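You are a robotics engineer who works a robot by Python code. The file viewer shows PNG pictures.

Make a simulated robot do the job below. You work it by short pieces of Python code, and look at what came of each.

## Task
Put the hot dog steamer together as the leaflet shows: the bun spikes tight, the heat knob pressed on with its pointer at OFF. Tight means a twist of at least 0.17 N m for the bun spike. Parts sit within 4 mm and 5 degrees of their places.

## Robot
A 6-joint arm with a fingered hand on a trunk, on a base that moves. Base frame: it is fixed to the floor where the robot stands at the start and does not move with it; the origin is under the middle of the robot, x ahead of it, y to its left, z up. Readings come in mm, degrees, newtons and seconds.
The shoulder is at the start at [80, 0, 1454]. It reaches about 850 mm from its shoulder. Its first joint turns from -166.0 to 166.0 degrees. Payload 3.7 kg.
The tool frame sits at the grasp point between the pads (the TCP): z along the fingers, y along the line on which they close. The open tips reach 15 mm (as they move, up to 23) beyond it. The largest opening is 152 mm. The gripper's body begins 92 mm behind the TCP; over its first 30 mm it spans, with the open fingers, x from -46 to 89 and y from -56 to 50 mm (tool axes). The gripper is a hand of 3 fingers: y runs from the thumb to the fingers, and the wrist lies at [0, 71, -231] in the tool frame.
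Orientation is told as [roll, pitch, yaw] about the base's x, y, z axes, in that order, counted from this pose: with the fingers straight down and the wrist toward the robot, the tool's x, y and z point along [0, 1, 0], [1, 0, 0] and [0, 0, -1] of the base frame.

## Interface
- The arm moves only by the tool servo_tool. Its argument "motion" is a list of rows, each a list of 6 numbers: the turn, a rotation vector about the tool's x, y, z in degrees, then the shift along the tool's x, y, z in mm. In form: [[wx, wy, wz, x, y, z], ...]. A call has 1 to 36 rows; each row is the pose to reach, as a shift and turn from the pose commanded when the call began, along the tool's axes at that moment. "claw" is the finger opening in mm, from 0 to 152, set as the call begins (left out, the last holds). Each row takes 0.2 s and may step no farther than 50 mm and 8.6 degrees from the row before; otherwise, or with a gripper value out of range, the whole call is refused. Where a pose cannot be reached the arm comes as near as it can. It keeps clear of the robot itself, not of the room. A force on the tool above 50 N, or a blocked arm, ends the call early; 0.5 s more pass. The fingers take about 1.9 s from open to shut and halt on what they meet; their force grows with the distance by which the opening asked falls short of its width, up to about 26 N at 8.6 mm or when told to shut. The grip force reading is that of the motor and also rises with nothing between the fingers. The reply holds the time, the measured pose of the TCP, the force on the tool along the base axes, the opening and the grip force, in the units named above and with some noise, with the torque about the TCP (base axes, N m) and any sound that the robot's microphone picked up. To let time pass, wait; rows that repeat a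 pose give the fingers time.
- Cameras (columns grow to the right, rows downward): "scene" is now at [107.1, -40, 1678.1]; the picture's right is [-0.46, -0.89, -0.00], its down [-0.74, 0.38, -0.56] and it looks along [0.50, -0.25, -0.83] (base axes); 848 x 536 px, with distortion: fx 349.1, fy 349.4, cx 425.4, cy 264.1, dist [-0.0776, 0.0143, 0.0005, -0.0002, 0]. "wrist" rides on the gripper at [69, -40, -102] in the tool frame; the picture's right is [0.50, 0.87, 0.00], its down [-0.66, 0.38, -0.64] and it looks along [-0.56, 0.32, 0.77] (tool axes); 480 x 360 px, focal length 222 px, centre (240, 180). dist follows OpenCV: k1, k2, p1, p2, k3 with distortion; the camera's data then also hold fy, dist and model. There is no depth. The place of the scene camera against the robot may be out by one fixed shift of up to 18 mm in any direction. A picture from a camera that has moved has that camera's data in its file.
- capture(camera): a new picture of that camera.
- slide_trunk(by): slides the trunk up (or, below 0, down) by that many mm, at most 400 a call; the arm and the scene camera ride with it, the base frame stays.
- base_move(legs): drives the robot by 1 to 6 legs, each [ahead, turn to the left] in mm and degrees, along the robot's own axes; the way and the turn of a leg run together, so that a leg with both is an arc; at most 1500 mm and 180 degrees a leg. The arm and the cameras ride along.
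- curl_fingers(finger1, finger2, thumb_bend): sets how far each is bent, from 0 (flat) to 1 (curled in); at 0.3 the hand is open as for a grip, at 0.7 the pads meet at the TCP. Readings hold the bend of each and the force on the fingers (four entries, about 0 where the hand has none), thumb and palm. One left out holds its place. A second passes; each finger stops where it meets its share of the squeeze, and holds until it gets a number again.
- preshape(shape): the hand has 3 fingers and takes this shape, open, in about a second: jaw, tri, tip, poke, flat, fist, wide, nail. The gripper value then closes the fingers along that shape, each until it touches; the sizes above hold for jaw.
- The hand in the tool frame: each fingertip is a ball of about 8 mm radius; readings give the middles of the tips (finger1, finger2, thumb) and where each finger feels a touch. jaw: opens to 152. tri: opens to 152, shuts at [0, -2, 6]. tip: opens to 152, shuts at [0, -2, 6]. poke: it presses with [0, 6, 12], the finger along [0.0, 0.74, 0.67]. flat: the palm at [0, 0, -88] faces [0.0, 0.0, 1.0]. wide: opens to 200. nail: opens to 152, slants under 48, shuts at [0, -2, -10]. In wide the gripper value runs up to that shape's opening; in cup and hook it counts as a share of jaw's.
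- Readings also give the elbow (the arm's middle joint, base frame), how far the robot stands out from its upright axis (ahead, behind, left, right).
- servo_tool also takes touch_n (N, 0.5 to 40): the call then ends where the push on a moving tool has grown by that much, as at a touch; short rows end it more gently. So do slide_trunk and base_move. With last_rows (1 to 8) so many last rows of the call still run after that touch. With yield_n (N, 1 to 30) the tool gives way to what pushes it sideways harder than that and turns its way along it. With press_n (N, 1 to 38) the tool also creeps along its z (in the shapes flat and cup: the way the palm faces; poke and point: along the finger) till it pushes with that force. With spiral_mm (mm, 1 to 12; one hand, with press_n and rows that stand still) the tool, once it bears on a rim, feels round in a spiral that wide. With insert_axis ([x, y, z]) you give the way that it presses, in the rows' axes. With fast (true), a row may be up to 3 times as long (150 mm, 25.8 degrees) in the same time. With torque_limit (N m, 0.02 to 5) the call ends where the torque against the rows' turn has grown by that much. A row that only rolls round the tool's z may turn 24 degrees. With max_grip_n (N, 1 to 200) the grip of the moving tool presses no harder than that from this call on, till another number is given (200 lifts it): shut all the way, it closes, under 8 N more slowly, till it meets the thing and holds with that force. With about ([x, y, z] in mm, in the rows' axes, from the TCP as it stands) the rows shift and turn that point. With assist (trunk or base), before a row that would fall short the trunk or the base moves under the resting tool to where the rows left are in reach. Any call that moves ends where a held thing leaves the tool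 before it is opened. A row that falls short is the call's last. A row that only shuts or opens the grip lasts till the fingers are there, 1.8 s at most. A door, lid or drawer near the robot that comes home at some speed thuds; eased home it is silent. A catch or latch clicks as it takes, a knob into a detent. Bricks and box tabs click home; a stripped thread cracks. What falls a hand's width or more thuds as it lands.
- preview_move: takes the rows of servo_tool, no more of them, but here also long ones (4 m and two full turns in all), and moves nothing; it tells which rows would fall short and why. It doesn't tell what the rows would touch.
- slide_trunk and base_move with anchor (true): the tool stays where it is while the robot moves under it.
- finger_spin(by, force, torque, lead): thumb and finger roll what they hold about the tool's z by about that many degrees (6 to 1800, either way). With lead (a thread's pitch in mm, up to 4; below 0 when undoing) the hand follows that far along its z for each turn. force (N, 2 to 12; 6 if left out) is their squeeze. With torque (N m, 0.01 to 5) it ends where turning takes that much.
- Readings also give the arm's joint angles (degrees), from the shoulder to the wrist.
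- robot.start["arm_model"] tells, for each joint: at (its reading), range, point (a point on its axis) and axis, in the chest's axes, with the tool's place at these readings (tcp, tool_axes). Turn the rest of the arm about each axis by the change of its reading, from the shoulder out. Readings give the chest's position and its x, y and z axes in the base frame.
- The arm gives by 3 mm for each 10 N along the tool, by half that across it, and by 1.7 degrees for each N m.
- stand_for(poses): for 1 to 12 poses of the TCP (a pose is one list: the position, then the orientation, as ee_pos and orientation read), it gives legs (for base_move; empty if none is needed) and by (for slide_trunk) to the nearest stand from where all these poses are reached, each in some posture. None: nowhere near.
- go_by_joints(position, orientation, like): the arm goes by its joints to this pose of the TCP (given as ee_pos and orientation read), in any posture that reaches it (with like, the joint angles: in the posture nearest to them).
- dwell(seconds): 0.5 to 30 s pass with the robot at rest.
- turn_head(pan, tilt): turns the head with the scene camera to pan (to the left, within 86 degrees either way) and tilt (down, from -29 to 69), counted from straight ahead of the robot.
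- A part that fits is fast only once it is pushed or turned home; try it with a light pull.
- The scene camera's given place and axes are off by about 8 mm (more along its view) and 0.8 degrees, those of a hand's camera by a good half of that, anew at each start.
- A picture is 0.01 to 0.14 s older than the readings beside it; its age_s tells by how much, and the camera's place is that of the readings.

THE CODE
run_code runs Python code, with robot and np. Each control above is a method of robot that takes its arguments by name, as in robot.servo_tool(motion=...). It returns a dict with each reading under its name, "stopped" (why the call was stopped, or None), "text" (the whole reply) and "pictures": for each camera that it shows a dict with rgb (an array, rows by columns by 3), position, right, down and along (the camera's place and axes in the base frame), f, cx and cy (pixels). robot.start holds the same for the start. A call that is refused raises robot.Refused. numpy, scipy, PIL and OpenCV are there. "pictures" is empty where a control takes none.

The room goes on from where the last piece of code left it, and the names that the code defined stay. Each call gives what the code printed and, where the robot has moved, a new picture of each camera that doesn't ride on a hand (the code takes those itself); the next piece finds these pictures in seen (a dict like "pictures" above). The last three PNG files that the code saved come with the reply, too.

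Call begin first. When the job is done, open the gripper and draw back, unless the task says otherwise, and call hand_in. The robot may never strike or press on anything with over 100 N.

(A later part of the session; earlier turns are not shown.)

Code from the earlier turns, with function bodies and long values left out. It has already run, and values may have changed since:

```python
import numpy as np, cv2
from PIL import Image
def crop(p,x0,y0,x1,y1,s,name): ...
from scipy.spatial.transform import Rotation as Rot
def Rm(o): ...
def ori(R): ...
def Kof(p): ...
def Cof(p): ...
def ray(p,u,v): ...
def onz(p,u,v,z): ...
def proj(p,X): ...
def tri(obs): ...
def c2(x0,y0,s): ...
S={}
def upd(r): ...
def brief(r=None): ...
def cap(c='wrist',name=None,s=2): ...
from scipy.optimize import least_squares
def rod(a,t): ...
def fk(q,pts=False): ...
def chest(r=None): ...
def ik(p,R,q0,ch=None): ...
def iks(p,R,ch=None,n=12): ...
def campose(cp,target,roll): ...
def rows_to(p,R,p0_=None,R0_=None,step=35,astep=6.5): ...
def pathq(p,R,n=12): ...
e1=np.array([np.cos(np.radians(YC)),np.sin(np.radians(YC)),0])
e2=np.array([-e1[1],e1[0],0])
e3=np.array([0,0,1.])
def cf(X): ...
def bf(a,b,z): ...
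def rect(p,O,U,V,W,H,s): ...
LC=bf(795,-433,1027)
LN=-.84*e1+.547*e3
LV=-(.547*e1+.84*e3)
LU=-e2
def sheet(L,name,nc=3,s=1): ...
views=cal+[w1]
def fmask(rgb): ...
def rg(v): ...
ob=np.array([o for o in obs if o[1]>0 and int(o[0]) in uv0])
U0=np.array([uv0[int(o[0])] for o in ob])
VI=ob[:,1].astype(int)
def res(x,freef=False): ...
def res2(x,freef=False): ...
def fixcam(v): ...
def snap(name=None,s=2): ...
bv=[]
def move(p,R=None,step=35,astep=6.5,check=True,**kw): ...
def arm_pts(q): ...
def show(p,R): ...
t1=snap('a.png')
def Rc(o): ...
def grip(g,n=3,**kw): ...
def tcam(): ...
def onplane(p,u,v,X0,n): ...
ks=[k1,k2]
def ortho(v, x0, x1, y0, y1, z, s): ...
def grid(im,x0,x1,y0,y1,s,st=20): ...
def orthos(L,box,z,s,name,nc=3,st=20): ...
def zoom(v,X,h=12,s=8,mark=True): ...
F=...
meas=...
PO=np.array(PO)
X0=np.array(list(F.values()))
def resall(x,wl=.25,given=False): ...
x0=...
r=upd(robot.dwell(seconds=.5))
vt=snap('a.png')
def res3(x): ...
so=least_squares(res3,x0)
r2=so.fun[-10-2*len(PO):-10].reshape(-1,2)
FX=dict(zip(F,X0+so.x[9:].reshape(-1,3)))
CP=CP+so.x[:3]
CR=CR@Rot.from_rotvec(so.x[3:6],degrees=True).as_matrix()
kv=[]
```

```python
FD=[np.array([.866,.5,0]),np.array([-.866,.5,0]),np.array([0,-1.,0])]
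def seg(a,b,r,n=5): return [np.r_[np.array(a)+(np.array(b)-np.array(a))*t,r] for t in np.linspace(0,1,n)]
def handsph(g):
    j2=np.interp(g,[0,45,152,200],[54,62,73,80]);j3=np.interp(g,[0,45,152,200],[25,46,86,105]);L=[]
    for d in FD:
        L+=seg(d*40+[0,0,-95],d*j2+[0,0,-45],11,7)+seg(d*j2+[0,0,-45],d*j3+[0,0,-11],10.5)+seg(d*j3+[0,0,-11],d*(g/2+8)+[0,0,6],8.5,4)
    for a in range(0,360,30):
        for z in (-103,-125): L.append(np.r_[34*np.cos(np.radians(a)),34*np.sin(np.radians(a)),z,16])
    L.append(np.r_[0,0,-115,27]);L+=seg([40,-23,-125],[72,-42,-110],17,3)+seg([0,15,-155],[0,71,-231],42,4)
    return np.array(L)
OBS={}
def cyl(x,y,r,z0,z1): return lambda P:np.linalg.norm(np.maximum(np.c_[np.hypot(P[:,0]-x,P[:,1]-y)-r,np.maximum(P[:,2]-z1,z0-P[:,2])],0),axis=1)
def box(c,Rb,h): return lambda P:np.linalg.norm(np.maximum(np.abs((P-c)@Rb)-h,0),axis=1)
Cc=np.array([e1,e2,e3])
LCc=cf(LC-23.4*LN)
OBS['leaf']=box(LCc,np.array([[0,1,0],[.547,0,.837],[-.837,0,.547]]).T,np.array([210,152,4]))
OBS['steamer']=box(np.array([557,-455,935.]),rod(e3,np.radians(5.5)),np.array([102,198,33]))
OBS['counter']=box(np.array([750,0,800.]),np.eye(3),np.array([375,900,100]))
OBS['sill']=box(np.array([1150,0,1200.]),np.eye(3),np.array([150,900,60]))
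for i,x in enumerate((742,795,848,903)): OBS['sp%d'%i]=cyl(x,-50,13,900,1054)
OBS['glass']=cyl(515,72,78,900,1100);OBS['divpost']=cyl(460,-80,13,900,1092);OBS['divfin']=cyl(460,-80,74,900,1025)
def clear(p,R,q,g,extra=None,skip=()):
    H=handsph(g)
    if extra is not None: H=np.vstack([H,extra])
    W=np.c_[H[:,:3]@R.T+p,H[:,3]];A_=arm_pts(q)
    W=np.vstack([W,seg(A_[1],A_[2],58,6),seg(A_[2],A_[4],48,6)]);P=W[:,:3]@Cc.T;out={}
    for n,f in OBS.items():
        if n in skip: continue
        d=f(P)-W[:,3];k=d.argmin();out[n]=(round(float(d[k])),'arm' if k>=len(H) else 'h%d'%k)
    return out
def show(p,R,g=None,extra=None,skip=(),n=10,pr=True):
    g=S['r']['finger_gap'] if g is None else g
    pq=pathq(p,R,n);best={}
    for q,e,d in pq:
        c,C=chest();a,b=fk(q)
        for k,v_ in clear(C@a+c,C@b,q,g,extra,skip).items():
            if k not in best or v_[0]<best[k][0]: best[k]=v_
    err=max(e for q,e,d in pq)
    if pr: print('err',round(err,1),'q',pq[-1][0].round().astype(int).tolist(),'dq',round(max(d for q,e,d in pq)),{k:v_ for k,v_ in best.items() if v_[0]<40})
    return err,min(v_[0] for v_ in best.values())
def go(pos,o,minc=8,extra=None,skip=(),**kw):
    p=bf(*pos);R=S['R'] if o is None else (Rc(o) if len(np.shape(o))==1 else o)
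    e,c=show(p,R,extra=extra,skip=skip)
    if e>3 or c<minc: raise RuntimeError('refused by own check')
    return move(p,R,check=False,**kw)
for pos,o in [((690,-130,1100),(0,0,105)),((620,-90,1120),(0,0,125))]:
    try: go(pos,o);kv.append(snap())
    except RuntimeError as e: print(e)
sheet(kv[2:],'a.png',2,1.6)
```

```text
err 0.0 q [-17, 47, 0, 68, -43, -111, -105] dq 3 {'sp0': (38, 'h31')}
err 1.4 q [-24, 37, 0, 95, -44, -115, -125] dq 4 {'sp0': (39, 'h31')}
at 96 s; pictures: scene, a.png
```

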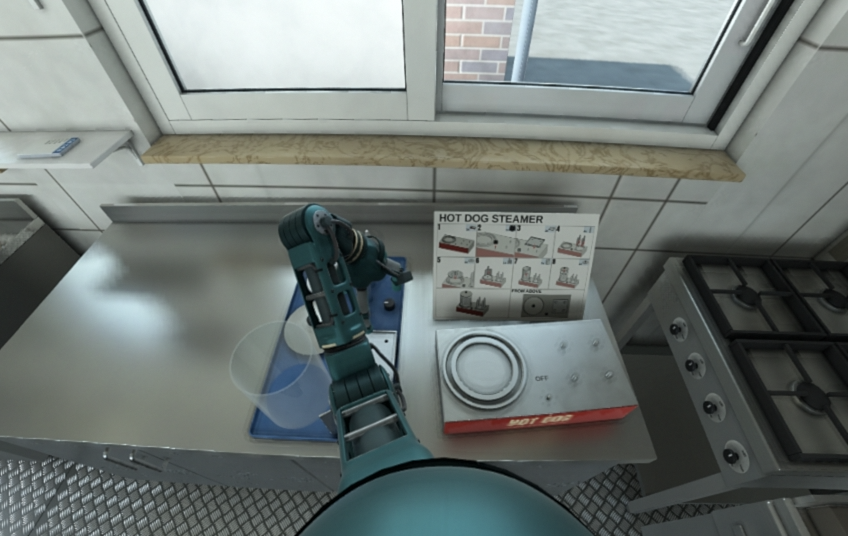

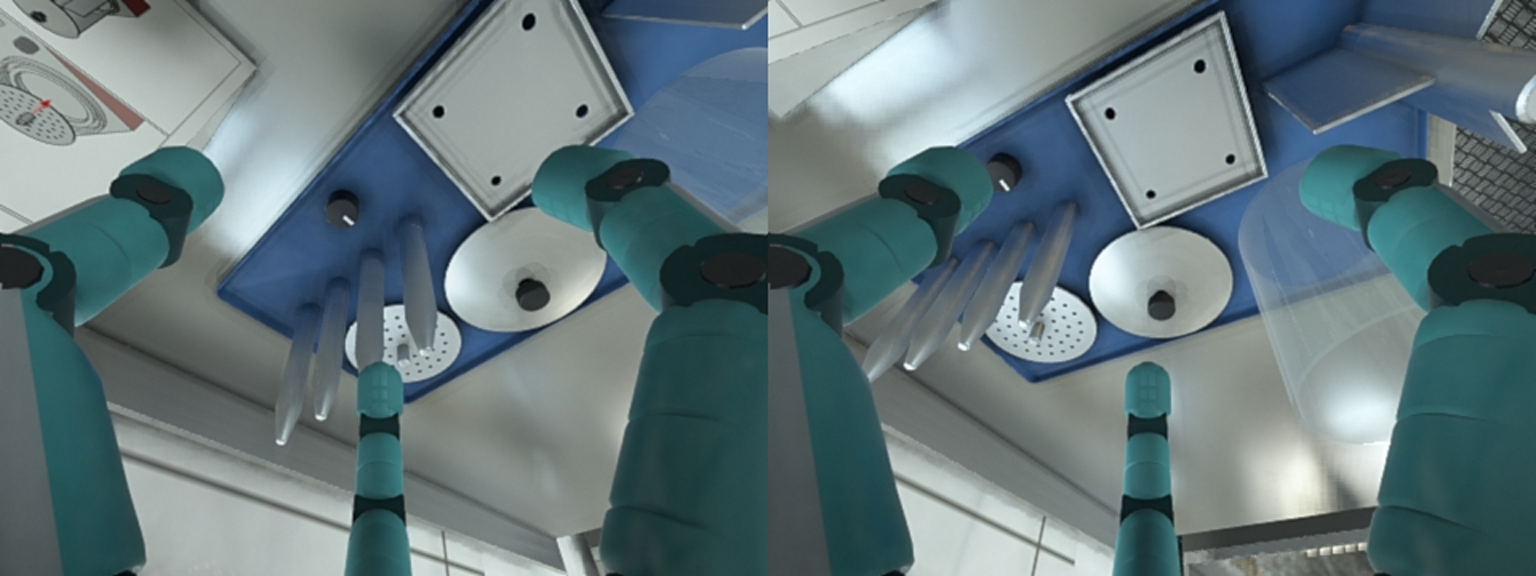

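```python
def P16(x,y): return ((x%768+.5)/1.6-.5,(y+.5)/1.6-.5)
G_={'ptr':[(291,202),(1131,216),(349,220),(1005,185)],'h1':[(409,208),(1259,181),(439,111),(1110,113)],'h2':[(483,219),None,(529,21),(1200,66)],'h3':[(460,277),(1339,243),(582,111),(1230,159)],'h4':[(394,269),(1258,255),(496,180),(1151,194)],
's0':[(293,353),(1178,375),(425,351),(1026,323)],'s1':[(222,346),(1102,384),None,(963,346)],'s2':[(147,339),(1031,391),(320,416),(910,365)],'s3':[None,(963,399),(281,440),None],'lidk':[(347,347),(1226,351),(534,295),(1161,305)],'c1':[(389,181),(1229,158),(393,115),(1067,99)],'c4':[(370,288),(1234,283),(490,220),(1142,229)],'c3':[(477,301),None,(634,115),(1267,176)]}
T_={}
for n,L in G_.items():
    X,e=tri([(v,*P16(*a)) for v,a in zip(kv,L) if a]);T_[n]=cf(X);print(n,cf(X),e)
orthos(kv,(730,810,-150,-70),T_['ptr'][2],5,'a.png',4,10)
```

```text
ptr [771.82 -87.82 892.04] [0.5, 0.4, 0.5, 0.4]
h1 [ 651.58 -100.06  887.47] [0.3, 0.7, 0.4, 0.7]
h2 [ 570.73 -100.99  888.49] [0.2, 0.5, 0.2]
h3 [570.59 -20.26 888.45] [0.5, 0.6, 0.6, 0.4]
h4 [651.23 -19.15 887.79] [0.1, 0.6, 0.1, 0.6]
s0 [ 742.62  -32.78 1037.65] [0.3, 0.3, 0.8, 0.7]
s1 [ 797.78  -34.34 1039.21] [0.8, 0.9, 0.2]
s2 [ 852.89  -33.86 1038.96] [0.5, 0.6, 0.6, 0.9]
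s3 [ 909.99  -31.8  1038.03] [0.1, 0.1]
lidk [692.43  98.78 914.3 ] [0.3, 0.7, 1.5, 1.0]
c1 [ 678.23 -124.93  888.22] [0.8, 0.4, 1.5, 0.3]
c4 [676.4   10.14 892.03] [0.8, 1.3, 1.1, 1.0]
c3 [546.03   0.44 905.65] [1.0, 1.8, 0.1]
at 96 s; pictures: a.png
```

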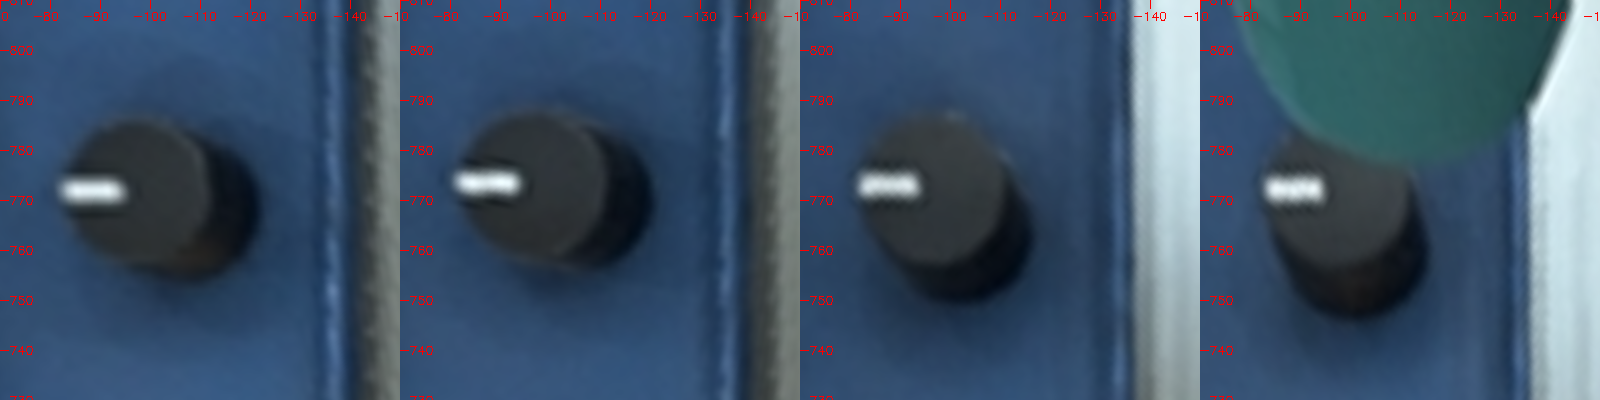

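```python
for i,(x,y) in enumerate(((742.6,-33),(798,-34),(853,-34),(909,-32))): OBS['sp%d'%i]=cyl(x,y,13,870,1042)
OBS['counter']=box(np.array([750,0,770.]),np.eye(3),np.array([375,900,100]))
OBS['steamer']=box(np.array([557,-455,918.]),rod(e3,np.radians(5.5)),np.array([102,198,48]))
OBS['glass']=cyl(515,95,80,870,1090);OBS['divpost']=cyl(458,-65,18,870,1080);OBS['divfin']=cyl(458,-65,78,870,1015)
c,C=chest()
for psi in (90,105,120,135,150,165,-150,-135):
  for tilt in (0,6,12):
    R=rod(e1,np.radians(tilt))@Rc([0,0,psi]);p=bf(772.5,-97,893)
    for dz in (-100,):
        q,e=ik(p,R,[-10,50,0,50,-30*np.sign(psi),-70,-psi],(c+[0,0,dz],C))
    cl=clear(p,R,q,42,skip=('counter',))
    R2=rod(e3,np.radians(-84.6))@R;ps=(psi-84.6+38+180)%360-180
    q2,e2_=ik(bf(481,-469,990),R2,[30,20,0,100,-30*np.sign(ps),-90,-ps])
    print(psi,tilt,q.round(),round(e),{k:v_ for k,v_ in cl.items() if v_[0]<25},'|',q2.round(),round(e2_))
```

```text
90 0 [-17.  63.   0.  14. -38. -82. -65.] 44 {'sp0': (1, 'h77'), 'sp1': (-1, 'h77'), 'sp2': (18, 'h22')} | [  36.   20.    0.   83.  -31. -115.  -58.] 85
90 6 [-15.  63.   0.  14. -33. -80. -67.] 38 {'sp0': (14, 'h77'), 'sp1': (12, 'h77'), 'sp2': (22, 'h22')} | [  38.   16.    0.   92.  -27. -115.  -57.] 75
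90 12 [-13.  63.   0.  14. -28. -78. -69.] 34 {'sp0': (22, 'h11'), 'sp1': (22, 'h27')} | [  40.   13.    0.   98.  -22. -115.  -56.] 64
105 0 [-17.  62.   0.  14. -41. -75. -76.] 33 {'sp0': (-2, 'h77'), 'sp1': (2, 'h76'), 'sp2': (18, 'h22')} | [  33.   20.    0.   87.  -38. -115.  -73.] 59
105 6 [-15.  63.   0.  14. -35. -73. -78.] 27 {'sp0': (12, 'h77'), 'sp1': (6, 'h22'), 'sp2': (20, 'h22')} | [  35.   17.    0.   94.  -33. -115.  -72.] 51
105 12 [-13.  63.   0.  14. -30. -71. -81.] 23 {'sp1': (11, 'h25'), 'sp2': (24, 'h22')} | [  37.   14.    0.   99.  -28. -115.  -70.] 41
120 0 [-17.  62.   0.  14. -42. -67. -88.] 22 {'sp0': (-2, 'h77'), 'sp1': (-11, 'h22')} | [  31.   20.    0.   91.  -42. -115.  -86.] 31
120 6 [-15.  62.   0.  14. -36. -65. -90.] 16 {'sp0': (12, 'h77'), 'sp1': (-8, 'h22')} | [  33.   17.    0.   97.  -38. -115.  -85.] 23
120 12 [-13.  62.   0.  14. -30. -63. -93.] 12 {'sp1': (-3, 'h22')} | [  35.   15.    0.  101.  -33. -115.  -83.] 14
135 0 [ -16.   62.    0.   14.  -41.  -59. -101.] 11 {'sp0': (0, 'h77'), 'sp1': (-11, 'h21')} | [  30.   20.    0.   94.  -44. -115.  -98.] 1
135 6 [ -14.   62.    0.   14.  -35.  -57. -104.] 6 {'sp0': (15, 'h77'), 'sp1': (-11, 'h22')} | [  32.   17.    0.  100.  -40. -113.  -96.] 0
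135 12 [ -12.   62.    0.   14.  -28.  -55. -107.] 1 {'leaf': (24, 'h75'), 'sp0': (24, 'h22'), 'sp1': (-7, 'h22')} | [  34.   14.    0.  105.  -35. -111.  -95.] 0
150 0 [ -15.   62.    0.   14.  -37.  -52. -116.] 2 {'sp0': (4, 'h77'), 'sp1': (2, 'h22')} | [  29.   17.    0.   99.  -42. -107. -110.] 0
150 6 [ -13.   55.    0.   28.  -27.  -55. -124.] 0 {'leaf': (20, 'h75'), 'sp0': (7, 'h22'), 'sp1': (2, 'h22')} | [  31.   14.    0.  104.  -38. -105. -108.] 0
150 12 [ -11.   52.    0.   34.  -19.  -56. -128.] 0 {'leaf': (9, 'h75'), 'sp0': (9, 'h22'), 'sp1': (4, 'h22')} | [  34.   11.    0.  108.  -33. -102. -106.] 0
165 0 [ -14.   53.    0.   33.  -24.  -52. -141.] 0 {'sp0': (-9, 'h22'), 'sp1': (5, 'h60')} | [  30.   14.    0.  103.  -38.  -99. -121.] 0
165 6 [ -12.   50.    0.   38.  -16.  -53. -145.] 0 {'leaf': (18, 'h75'), 'sp0': (-7, 'h22'), 'sp1': (15, 'h60')} | [  32.   11.    0.  108.  -34.  -96. -120.] 0
165 12 [  -9.   49.    0.   42.   -8.  -53. -148.] 0 {'leaf': (7, 'h75'), 'sp0': (-3, 'h22'), 'sp1': (20, 'h22')} | [  35.    8.    0.  111.  -29.  -93. -118.] 0
-150 0 [ -8.  51.   0.  37.  17. -51. 153.] 0 {'sp0': (8, 'h60'), 'sp1': (6, 'h64'), 'sp2': (18, 'h38')} | [  36.    8.    0.  111.  -13.  -81. -163.] 0
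-150 6 [ -6.  50.   0.  38.  25. -51. 150.] 0 {'sp0': (18, 'h60'), 'sp1': (16, 'h64'), 'sp2': (22, 'h38')} | [  39.    5.    0.  114.   -8.  -77. -162.] 0
-150 12 [ -3.  49.   0.  38.  33. -51. 146.] 0 {'sp0': (22, 'h27'), 'sp1': (22, 'h43')} | [  42.    2.    0.  116.   -3.  -71. -163.] 0
-135 0 [ -7.  55.   0.  28.  29. -53. 131.] 0 {'sp0': (9, 'h62'), 'sp1': (3, 'h38'), 'sp2': (18, 'h38')} | [  36.    7.    0.  112.   -7.  -79. -172.] 19
-135 6 [ -4.  55.   0.  28.  37. -54. 127.] 0 {'sp0': (18, 'h62'), 'sp1': (6, 'h38'), 'sp2': (20, 'h38')} | [  39.    4.    0.  115.   -2.  -74. -172.] 20
-135 12 [ -2.  55.   0.  24.  46. -53. 121.] 0 {'sp1': (11, 'h41'), 'sp2': (24, 'h38')} | [  41.    1.    0.  117.    2.  -69. -172.] 22
at 96 s; pictures: none, as the robot has not moved
```

```python
def jcheck(q2,g=None,extra=None,n=25):
    q1=np.array(S['r']['joint angles']);g=S['r']['finger_gap'] if g is None else g;best={};c,C=chest();tr=[]
    for t in np.linspace(0,1,n):
        q=q1+(q2-q1)*t;a,b=fk(q);tr.append(cf(C@a+c))
        for k,v_ in clear(C@a+c,C@b,q,g,extra).items():
            if k not in best or v_[0]<best[k][0]: best[k]=v_
    tr=np.array(tr);print('range',tr.min(0).round(),tr.max(0).round(),{k:v_ for k,v_ in best.items() if v_[0]<90})
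    return min(v_[0] for v_ in best.values())
def jgo(pos,o,seed,minc=35,extra=None):
    p=bf(*pos);R=Rc(o) if len(np.shape(o))==1 else o
    q,e=ik(p,R,seed);print(q.round(),round(e,1))
    if e>1 or jcheck(q,extra=extra)<minc: raise RuntimeError('refused by own check')
    r=upd(robot.go_by_joints(position=p.tolist(),orientation=ori(R).tolist(),like=q.tolist()));brief();return r
grip(44)
go((620,-200,1190),(0,10,150))
go((640,-330,1200),(0,10,140))
jgo((640,-330,1200),(0,-10,-165),[0,40,0,100,20,-100,160])
```

```text
err 0.0 q [-11, 33, 0, 121, -33, -109, -161] dq 4 {}
err 0.0 q [6, 36, 0, 115, -27, -105, -164] dq 2 {}
[  16.   46.    0.   97.   16. -115.  161.] 6.6
Traceback (most recent call last):
  File "code35", line 18, in <module>
    jgo((640,-330,1200),(0,-10,-165),[0,40,0,100,20,-100,160])
    ~~~^^^^^^^^^^^^^^^^^^^^^^^^^^^^^^^^^^^^^^^^^^^^^^^^^^^^^^^
  File "code35", line 13, in jgo
    if e>1 or jcheck(q,extra=extra)<minc: raise RuntimeError('refused by own check')
                                          ^^^^^^^^^^^^^^^^^^^^^^^^^^^^^^^^^^^^^^^^^^
RuntimeError: refused by own check
at 102 s; pictures: scene
```

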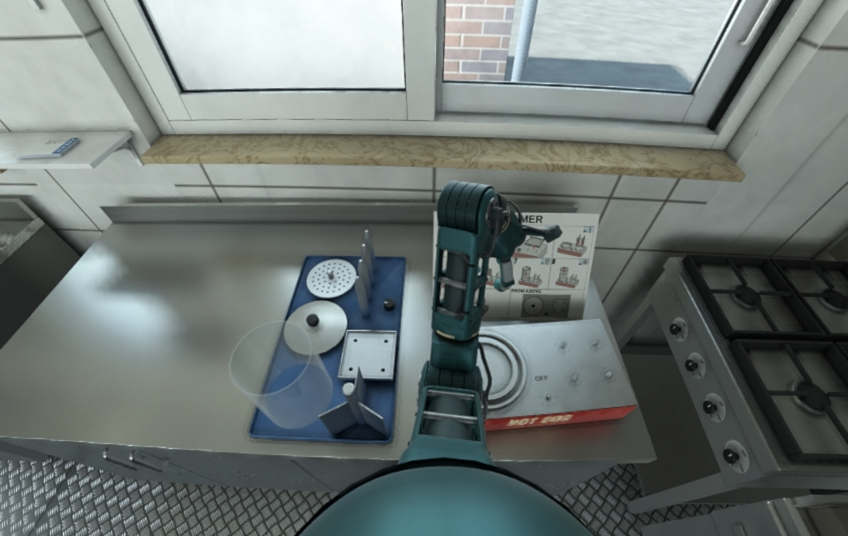

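```python
jgo((640,-330,1200),(0,10,-165),[0,40,0,100,20,-100,160])
```

```text
[  22.   36.    0.  115.   27. -105.  163.] 0.0
range [ 639. -423. 1200.] [ 770. -273. 1329.] {}
{'t': 108.3, 'stopped': None, 'ee_pos': [511.2, -506.4, 1199.5], 'orientation': [-0.3, 10.1, 177.5], 'wrist_force': [0.0, 0.0, -0.8], 'wrist_torque': [-0.01, 0.0, 0.05], 'finger_gap': 43.0, 'grasp_force': 0.0, 'joint angles': [21.5, 36.4, 0.0, 115.0, 27.4, -105.4, 163.6]}
at 108 s; pictures: scene
```

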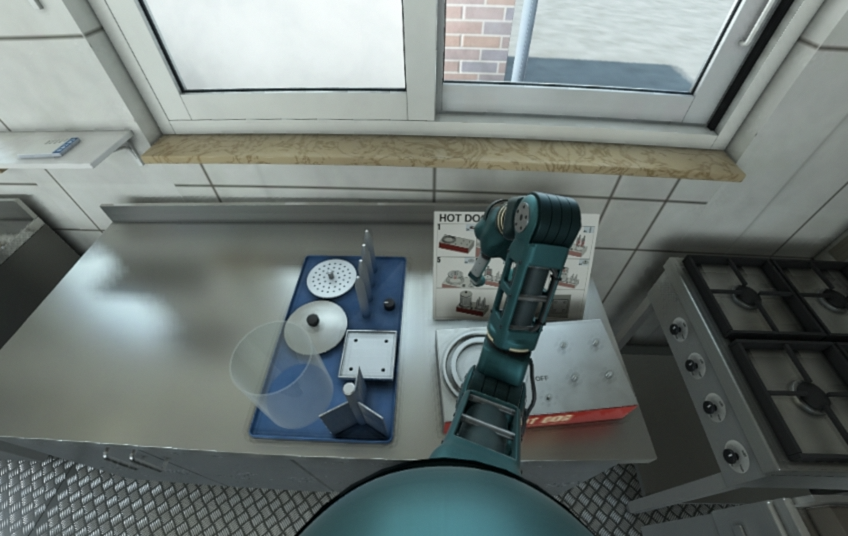

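```python
RK=rod(e1,np.radians(5))@Rc([0,0,-150])
go((740,-130,1150),RK)
go((772.5,-112,1090),RK)
c,C=chest()
for dz in (-30,-60,-100): print(clear(S['p']+[0,0,dz],S['R'],np.array(S['r']['joint angles']),44))
v=snap('a.png');kv.append(v)
orthos([v],(730,810,-140,-60),893,5,'b.png',1,10)
print(cf(S['p']))
```

```text
err 0.0 q [-3, 48, 0, 78, 20, -87, 162] dq 6 {}
err 0.0 q [-5, 50, 0, 59, 20, -71, 158] dq 2 {}
{'leaf': (64, 'h75'), 'steamer': (178, 'h11'), 'counter': (173, 'h15'), 'sill': (139, 'h75'), 'sp0': (45, 'h30'), 'sp1': (43, 'h46'), 'sp2': (55, 'h43'), 'sp3': (95, 'h42'), 'glass': (182, 'h22'), 'divpost': (158, 'arm'), 'divfin': (194, 'h25')}
{'leaf': (54, 'h75'), 'steamer': (164, 'h11'), 'counter': (143, 'h15'), 'sill': (139, 'h75'), 'sp0': (36, 'h27'), 'sp1': (34, 'h43'), 'sp2': (44, 'h41'), 'sp3': (83, 'h38'), 'glass': (181, 'h22'), 'divpost': (158, 'arm'), 'divfin': (182, 'h22')}
{'leaf': (45, 'h75'), 'steamer': (151, 'h9'), 'counter': (103, 'h15'), 'sill': (145, 'h75'), 'sp0': (35, 'h22'), 'sp1': (34, 'h38'), 'sp2': (35, 'h38'), 'sp3': (76, 'h38'), 'glass': (181, 'h22'), 'divpost': (158, 'arm'), 'divfin': (173, 'h22')}
[ 771.55 -112.52 1090.1 ]
at 112 s; pictures: scene, a.png, b.png
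```

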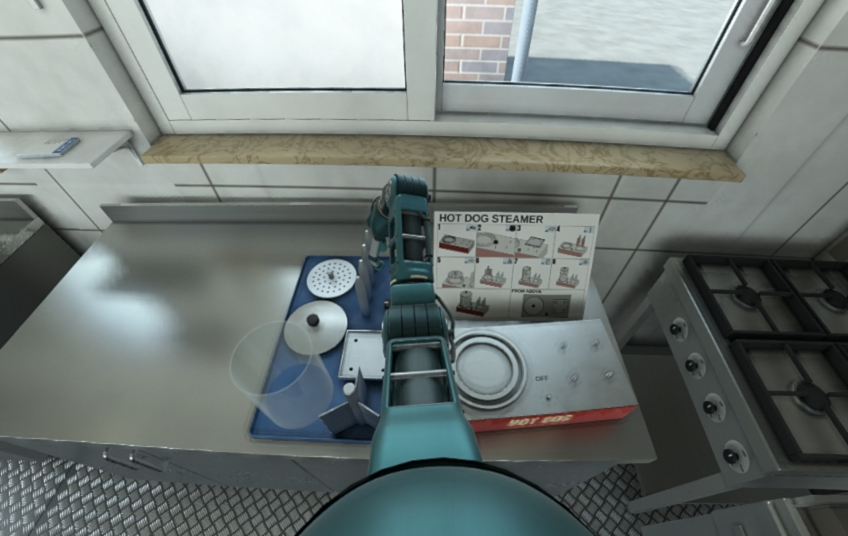

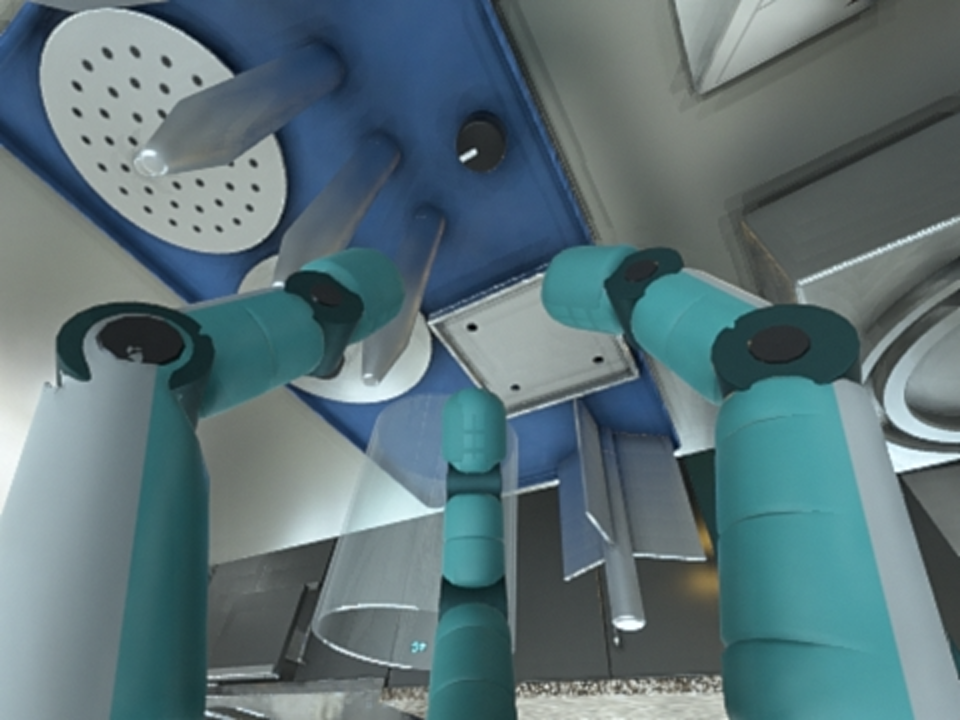

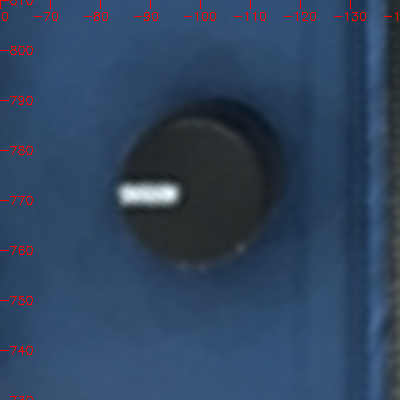

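```python
r=upd(robot.slide_trunk(by=-100));brief();print(r['chest position'])
go((772,-103,940),RK,touch_n=3)
v=snap('a.png');kv.append(v)
X,e=tri([(vv_,*P16(*a)) for vv_,a in zip(kv,G_['ptr'])]+[(kv[4],234,77.3)]);print(cf(X),e)
orthos([v],(730,810,-140,-60),893,5,'b.png',1,10)
print(cf(S['p']))
```

```text
{'t': 113.4, 'stopped': None, 'ee_pos': [703.3, -338.3, 991.2], 'orientation': [-4.6, 2.5, -167.0], 'wrist_force': [0.4, 0.2, -0.6], 'wrist_torque': [0.0, 0.01, -0.01], 'finger_gap': 43.0, 'grasp_force': 0.0, 'joint angles': [-4.7, 50.3, 0.0, 59.2, 20.6, -71.9, 157.4]}
[18.5, -244.3, 1354.3]
err 0.0 q [-6, 49, 0, 51, 21, -62, 155] dq 1 {'sp0': (22, 'h60'), 'sp1': (21, 'h64'), 'sp2': (26, 'h38')}
[771.26 -88.74 893.49] [0.3, 0.6, 0.8, 0.4, 1.0]
[ 771.79 -102.91  939.3 ]
at 117 s; pictures: scene, a.png, b.png
```

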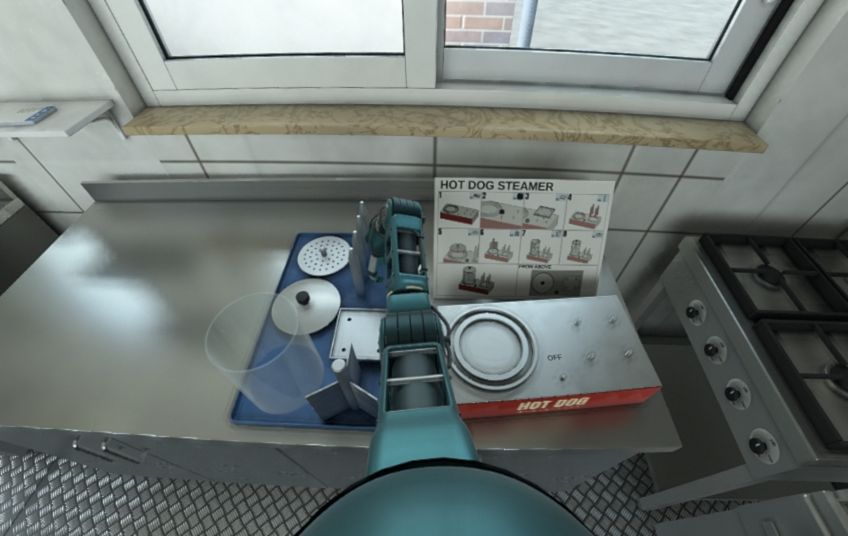

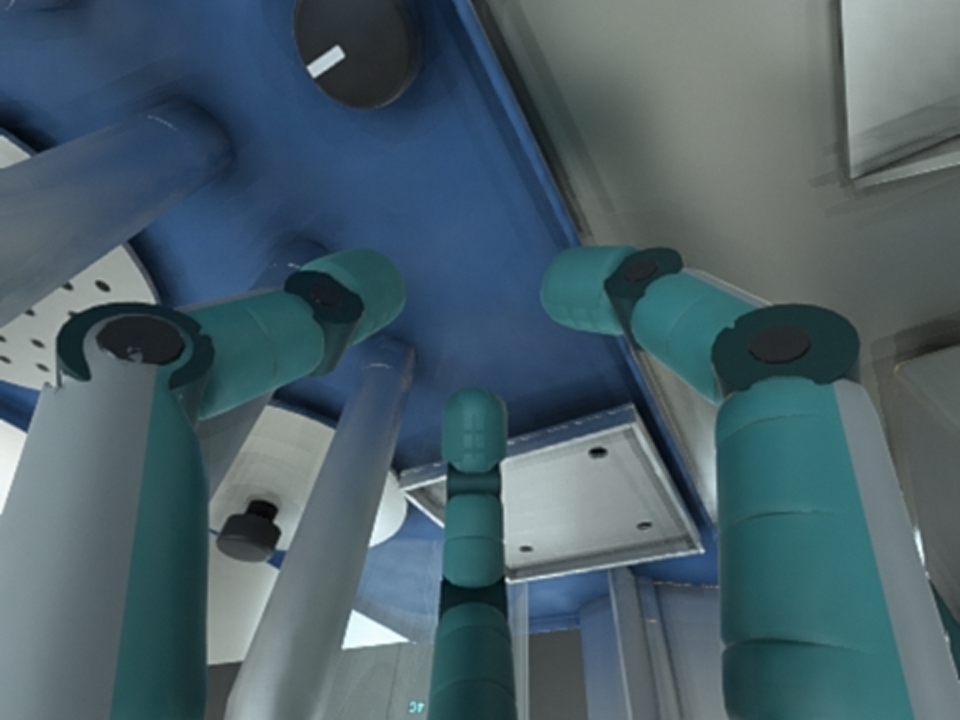

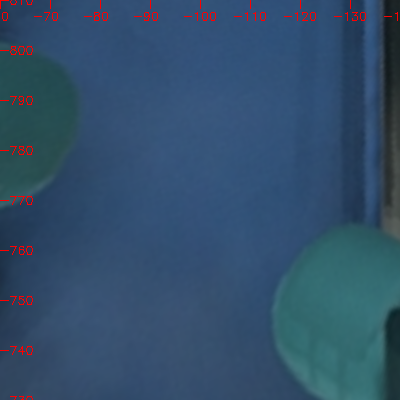

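```python
print(S['r']['text'])
for z in (873,893,910): print(cf(onz(v,163,31,z)))
im=cv2.resize(v['rgb'],None,fx=2,fy=2,interpolation=cv2.INTER_CUBIC)
for n,X in list(T_.items())+[('b%d'%i,(x,-34,873)) for i,x in enumerate((742.6,798,853))]:
    c=proj(v,bf(*X))[0]*2
    if abs(c).max()<2000: cv2.circle(im,tuple(c.astype(int)),4,(255,0,0),-1);cv2.putText(im,n,tuple(c.astype(int)+5),0,.6,(255,255,0),1)
Image.fromarray(im).save('a.png')
```

```text
t: 116.6
ee_pos: [705.7, -329.0, 939.3]
orientation: [-4.0, 2.5, -167.6]
wrist_force: [-0.1, 0.0, 0.7]
mean force: [-0.08, -0.14, -0.23]
wrist_torque: [-0.02, -0.02, 0.01]
finger_gap: 43.0
grasp_force: 0.1
shape: tip
bend: [0.58, 0.59, 0.59]
finger forces: [0.0, 0.0, 0.0, 0.0, 0.0, 0.0]
fingertips: [[26.3, 15.3, 6.4], [-25.4, 15.0, 6.0], [0.8, -30.1, 6.0]]
joint angles: [-5.8, 48.4, 0.0, 51.7, 20.5, -62.3, 155.3]
elbow: [368.2, -315.8, 1154.1]
trunk travel left (down, up): [-715.0, 125.0]
robot x, y, heading: [23.5, -245.6, -16.0]
stands out: [778.0, 268.0, 304.0, 304.0]
chest position: [18.7, -244.3, 1354.3]
chest axes: [[0.9604, -0.2785, -0.0001], [0.2785, 0.9604, 0.0], [0.0001, 0.0, 1.0]]
head pan, tilt: [0.0, 48.0]
[845.92 -89.   873.  ]
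[844.89 -96.79 893.  ]
[ 844.02 -103.42  910.  ]
at 117 s; pictures: a.png
```

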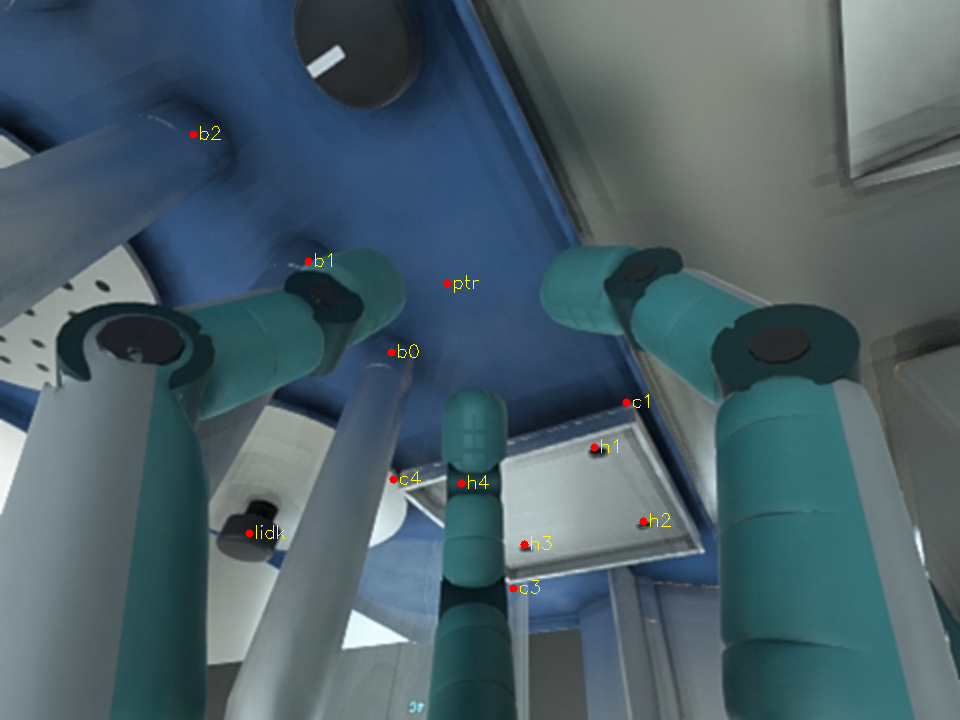

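```python
c,C=chest()
for dz in (0,-60):
 for psi in (-155,-150,-145):
  for tx,ty in ((3,0),(3,5),(3,10),(3,15)):
    R=rod(e2,np.radians(-ty))@rod(e1,np.radians(tx))@Rc([0,0,psi]);p=bf(845,-106,893)
    q,e=ik(p,R,[-10,50,0,50,30,-70,-psi],(c+[0,0,dz],C))
    cl=clear(p,R,q,42,skip=('counter',))
    print(dz,psi,tx,ty,q.round(),round(e),{k:v_ for k,v_ in cl.items() if v_[0]<30})
```

```text
0 -155 3 0 [ -6.  62.   0.  14.  24. -31. 148.] 37 {'sp1': (15, 'h22'), 'sp2': (15, 'h62'), 'sp3': (27, 'h38')}
0 -155 3 5 [ -7.  61.   0.  14.  26. -28. 145.] 26 {'sp1': (16, 'h22'), 'sp2': (17, 'h62'), 'sp3': (28, 'h38')}
0 -155 3 10 [ -7.  60.   0.  14.  29. -25. 141.] 16 {'sp1': (17, 'h22'), 'sp2': (20, 'h62'), 'sp3': (29, 'h38')}
0 -155 3 15 [ -7.  59.   0.  14.  34. -21. 135.] 6 {'sp1': (17, 'h22'), 'sp2': (23, 'h64')}
0 -150 3 0 [ -6.  62.   0.  14.  29. -33. 140.] 39 {'sp1': (20, 'h22'), 'sp2': (15, 'h62'), 'sp3': (23, 'h38')}
0 -150 3 5 [ -6.  61.   0.  14.  32. -30. 136.] 28 {'sp1': (21, 'h22'), 'sp2': (18, 'h62'), 'sp3': (24, 'h38')}
0 -150 3 10 [ -6.  60.   0.  14.  35. -27. 131.] 17 {'sp1': (20, 'h60'), 'sp2': (20, 'h64'), 'sp3': (26, 'h38')}
0 -150 3 15 [ -6.  59.   0.  14.  40. -24. 125.] 8 {'sp1': (18, 'h63'), 'sp2': (22, 'h64'), 'sp3': (28, 'h38')}
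0 -145 3 0 [ -5.  62.   0.  14.  33. -35. 132.] 41 {'sp1': (25, 'h22'), 'sp2': (16, 'h62'), 'sp3': (19, 'h38')}
0 -145 3 5 [ -6.  61.   0.  14.  36. -32. 128.] 30 {'sp1': (24, 'h60'), 'sp2': (18, 'h64'), 'sp3': (21, 'h38')}
0 -145 3 10 [ -6.  60.   0.  14.  40. -30. 123.] 19 {'sp1': (21, 'h63'), 'sp2': (19, 'h64'), 'sp3': (23, 'h38')}
0 -145 3 15 [ -6.  59.   0.  14.  45. -27. 117.] 9 {'sp1': (17, 'h63'), 'sp2': (22, 'h64'), 'sp3': (25, 'h38')}
-60 -155 3 0 [ -6.  67.   0.  14.  21. -39. 152.] 22 {'sp1': (15, 'h22'), 'sp2': (15, 'h62'), 'sp3': (27, 'h38')}
-60 -155 3 5 [ -6.  67.   0.  14.  22. -36. 150.] 11 {'sp1': (16, 'h22'), 'sp2': (17, 'h62'), 'sp3': (28, 'h38')}
-60 -155 3 10 [ -7.  63.   0.  20.  21. -36. 150.] 0 {'sp1': (17, 'h22'), 'sp2': (20, 'h62'), 'sp3': (29, 'h38')}
-60 -155 3 15 [ -7.  54.   0.  39.  18. -40. 153.] 0 {'sp1': (17, 'h22'), 'sp2': (23, 'h64')}
-60 -150 3 0 [ -6.  67.   0.  14.  25. -41. 145.] 24 {'sp1': (20, 'h22'), 'sp2': (15, 'h62'), 'sp3': (23, 'h38')}
-60 -150 3 5 [ -6.  67.   0.  14.  27. -38. 142.] 12 {'sp1': (21, 'h22'), 'sp2': (18, 'h62'), 'sp3': (24, 'h38')}
-60 -150 3 10 [ -6.  66.   0.  14.  29. -35. 139.] 1 {'sp1': (20, 'h60'), 'sp2': (20, 'h64'), 'sp3': (26, 'h38')}
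-60 -150 3 15 [ -6.  54.   0.  38.  24. -41. 145.] 0 {'sp1': (18, 'h63'), 'sp2': (22, 'h64'), 'sp3': (28, 'h38')}
-60 -145 3 0 [ -5.  67.   0.  14.  29. -43. 137.] 26 {'sp1': (25, 'h22'), 'sp2': (16, 'h62'), 'sp3': (19, 'h38')}
-60 -145 3 5 [ -5.  67.   0.  14.  31. -40. 135.] 14 {'sp1': (24, 'h60'), 'sp2': (18, 'h64'), 'sp3': (21, 'h38')}
-60 -145 3 10 [ -5.  66.   0.  14.  33. -37. 131.] 3 {'sp1': (21, 'h63'), 'sp2': (19, 'h64'), 'sp3': (23, 'h38')}
-60 -145 3 15 [ -6.  55.   0.  35.  28. -43. 137.] 0 {'sp1': (17, 'h63'), 'sp2': (22, 'h64'), 'sp3': (25, 'h38')}
at 117 s; pictures: none, as the robot has not moved
```

```python
go((772,-125,965),RK)
r=upd(robot.slide_trunk(by=-130,anchor=True));print(r['text'])
RK=rod(e2,np.radians(-6))@rod(e1,np.radians(2))@Rc([0,0,-151])
go((825,-118,965),RK)
v=snap('a.png');kv.append(v);print(cf(S['p']))
orthos([v,kv[-2]],(805,885,-145,-65),893,5,'b.png',2,10)
```

```text
err 0.0 q [-4, 49, 0, 56, 21, -68, 155] dq 1 {'leaf': (30, 'h75'), 'sp0': (24, 'h60'), 'sp1': (23, 'h64'), 'sp2': (28, 'h38')}
t: 119.7
ee_pos: [700.3, -351.0, 964.6]
orientation: [-4.6, 2.5, -167.7]
wrist_force: [-0.1, 0.0, 0.7]
wrist_torque: [0.01, 0.03, 0.01]
finger_gap: 43.0
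grasp_force: 0.2
shape: tip
bend: [0.58, 0.59, 0.59]
finger forces: [0.1, 0.0, 0.0, 0.0, 0.1, 0.1]
fingertips: [[26.3, 15.3, 6.4], [-25.4, 15.0, 6.0], [0.8, -30.1, 6.0]]
joint angles: [-3.3, 57.6, 0.0, 67.3, 20.1, -86.6, 162.2]
elbow: [394.8, -333.6, 1069.8]
trunk travel left (down, up): [-585.0, 255.0]
robot x, y, heading: [23.5, -245.6, -16.0]
stands out: [779.0, 268.0, 304.0, 304.0]
chest position: [20.4, -242.6, 1224.7]
chest axes: [[0.9604, -0.2785, -0.0001], [0.2785, 0.9604, 0.0], [0.0002, 0.0, 1.0]]
head pan, tilt: [0.0, 48.0]
err 0.0 q [-5, 63, 0, 53, 16, -73, 158] dq 2 {'leaf': (26, 'h6'), 'sp0': (35, 'h22'), 'sp1': (35, 'h62'), 'sp2': (35, 'h38'), 'divfin': (24, 'arm')}
[ 822.42 -119.01  964.5 ]
at 121 s; pictures: scene, a.png, b.png
```

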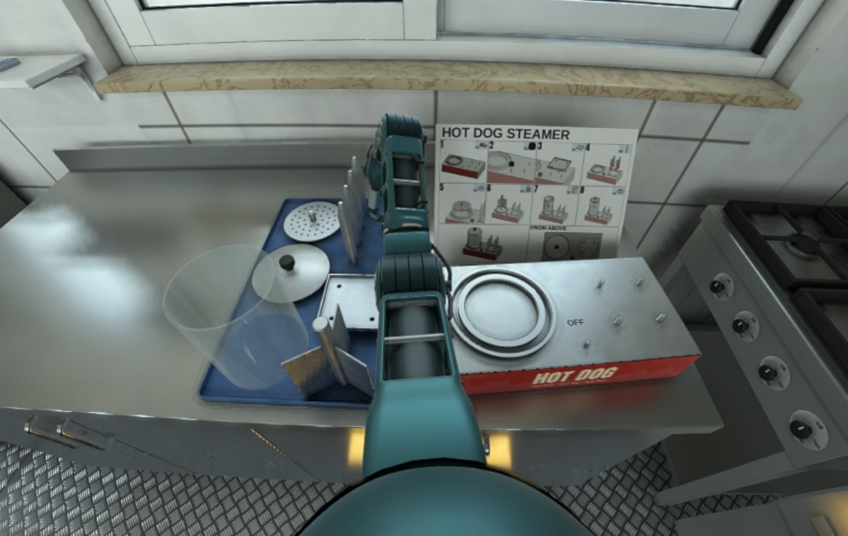

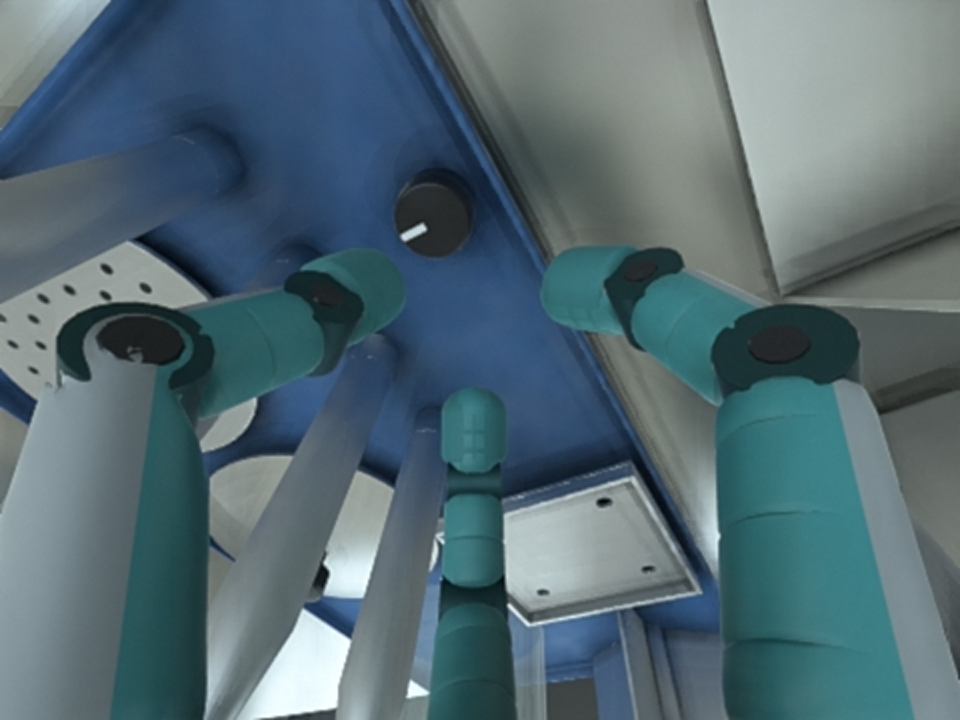

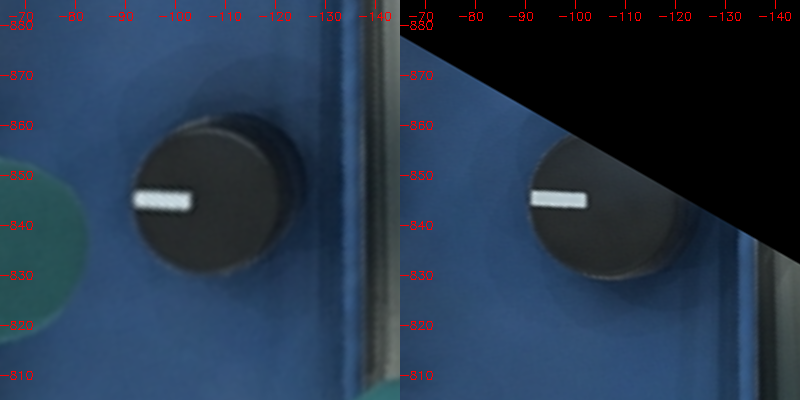

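```python
L=[t1,kv[0],kv[1],kv[2],kv[4],kv[5]]
for v_ in L: print(cf(v_['position']))
sheet([grid(ortho(v_,690,760,-160,-115,z,5),690,760,-160,-115,5,10) for z in (875,890) for v_ in L],'a.png',6)
# side view of spikes from t1, kv0, kv1 on plane y=-34
sheet([rect(v_,bf(930,-34,1060),-e1,-e3,220,210,3) for v_ in (kv[1],kv[2])],'b.png',2)
```

```text
[ 595.88 -400.64 1246.82]
[ 711.83 -269.14 1223.39]
[ 725.77 -245.07 1194.37]
[ 634.12 -184.1  1194.18]
[ 838.59 -159.87 1179.93]
[ 837.84 -150.17 1029.91]
at 121 s; pictures: a.png, b.png
```

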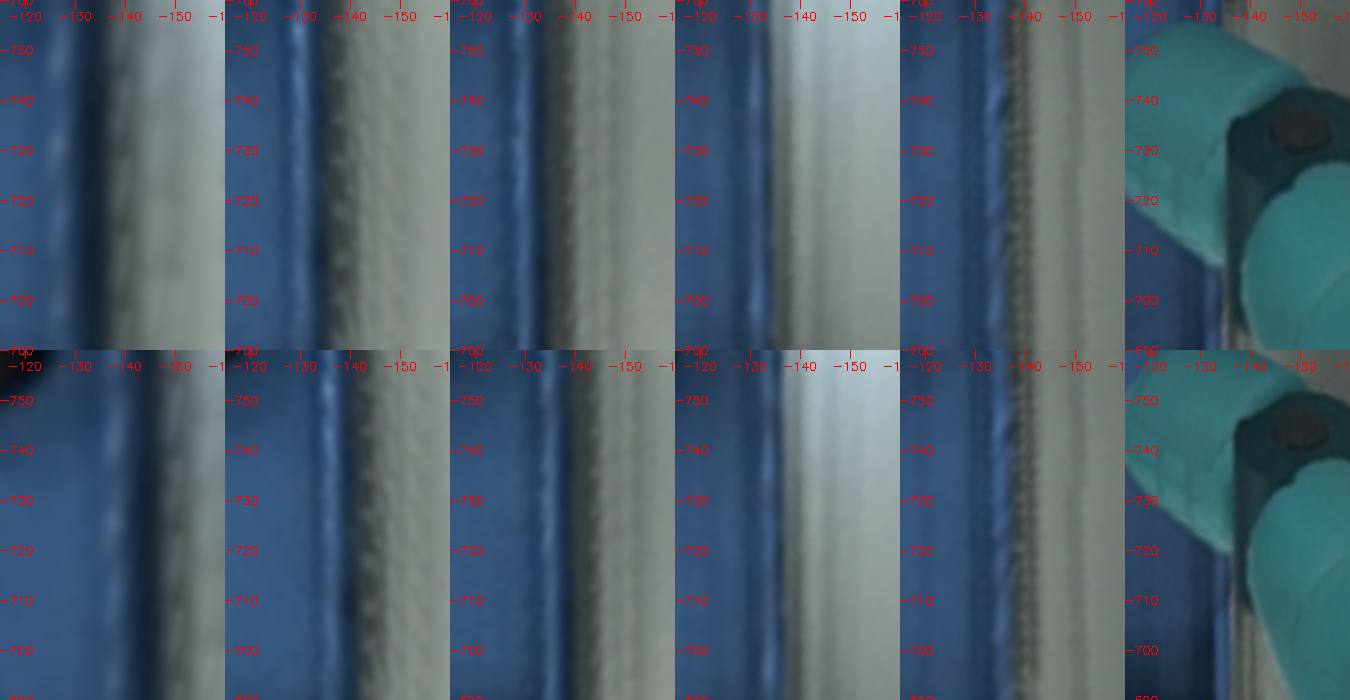

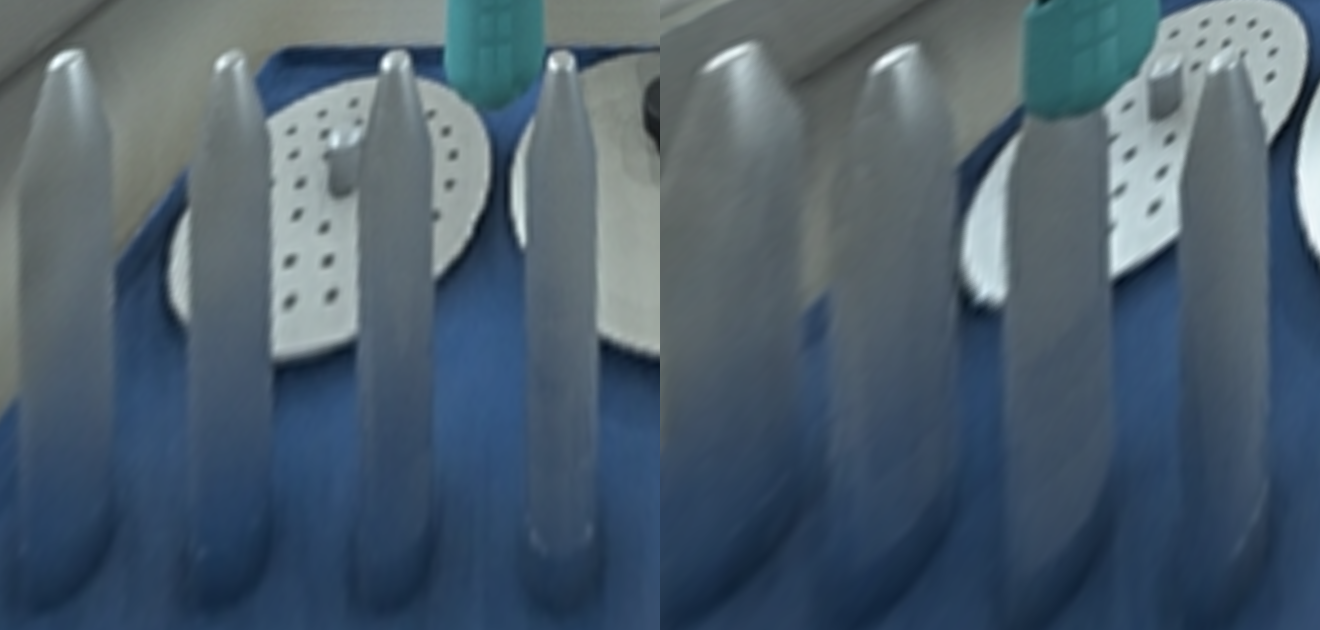

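```python
r=upd(robot.slide_trunk(by=230));brief()
OBS['counter']=box(np.array([750,0,774.]),np.eye(3),np.array([370,900,100]))
OBS['rimR']=box(np.array([680,-134.5,880.]),np.eye(3),np.array([275,2.5,6]))
L=[t1,ks[2],ks[3],ks[0],ks[4],ks[1]]
orthos(L,(445,655,-460,-250),966,2.4,'a.png',3,20)
for v_ in L: print(cf(v_['position']))
```

```text
{'t': 124.7, 'stopped': None, 'ee_pos': [749.1, -360.7, 1194.7], 'orientation': [1.4, 6.1, -168.0], 'wrist_force': [0.6, -0.6, -0.4], 'wrist_torque': [0.0, -0.01, 0.03], 'finger_gap': 43.0, 'grasp_force': 0.1, 'joint angles': [-5.3, 62.8, 0.0, 54.2, 15.8, -73.5, 158.3]}
[ 595.88 -400.64 1246.82]
[ 456.74 -540.11 1108.03]
[ 422.37 -486.05 1109.06]
[ 470.69 -530.89 1185.47]
[ 520.41 -627.26 1124.49]
[ 433.29 -511.07 1123.69]
at 125 s; pictures: scene, a.png
```

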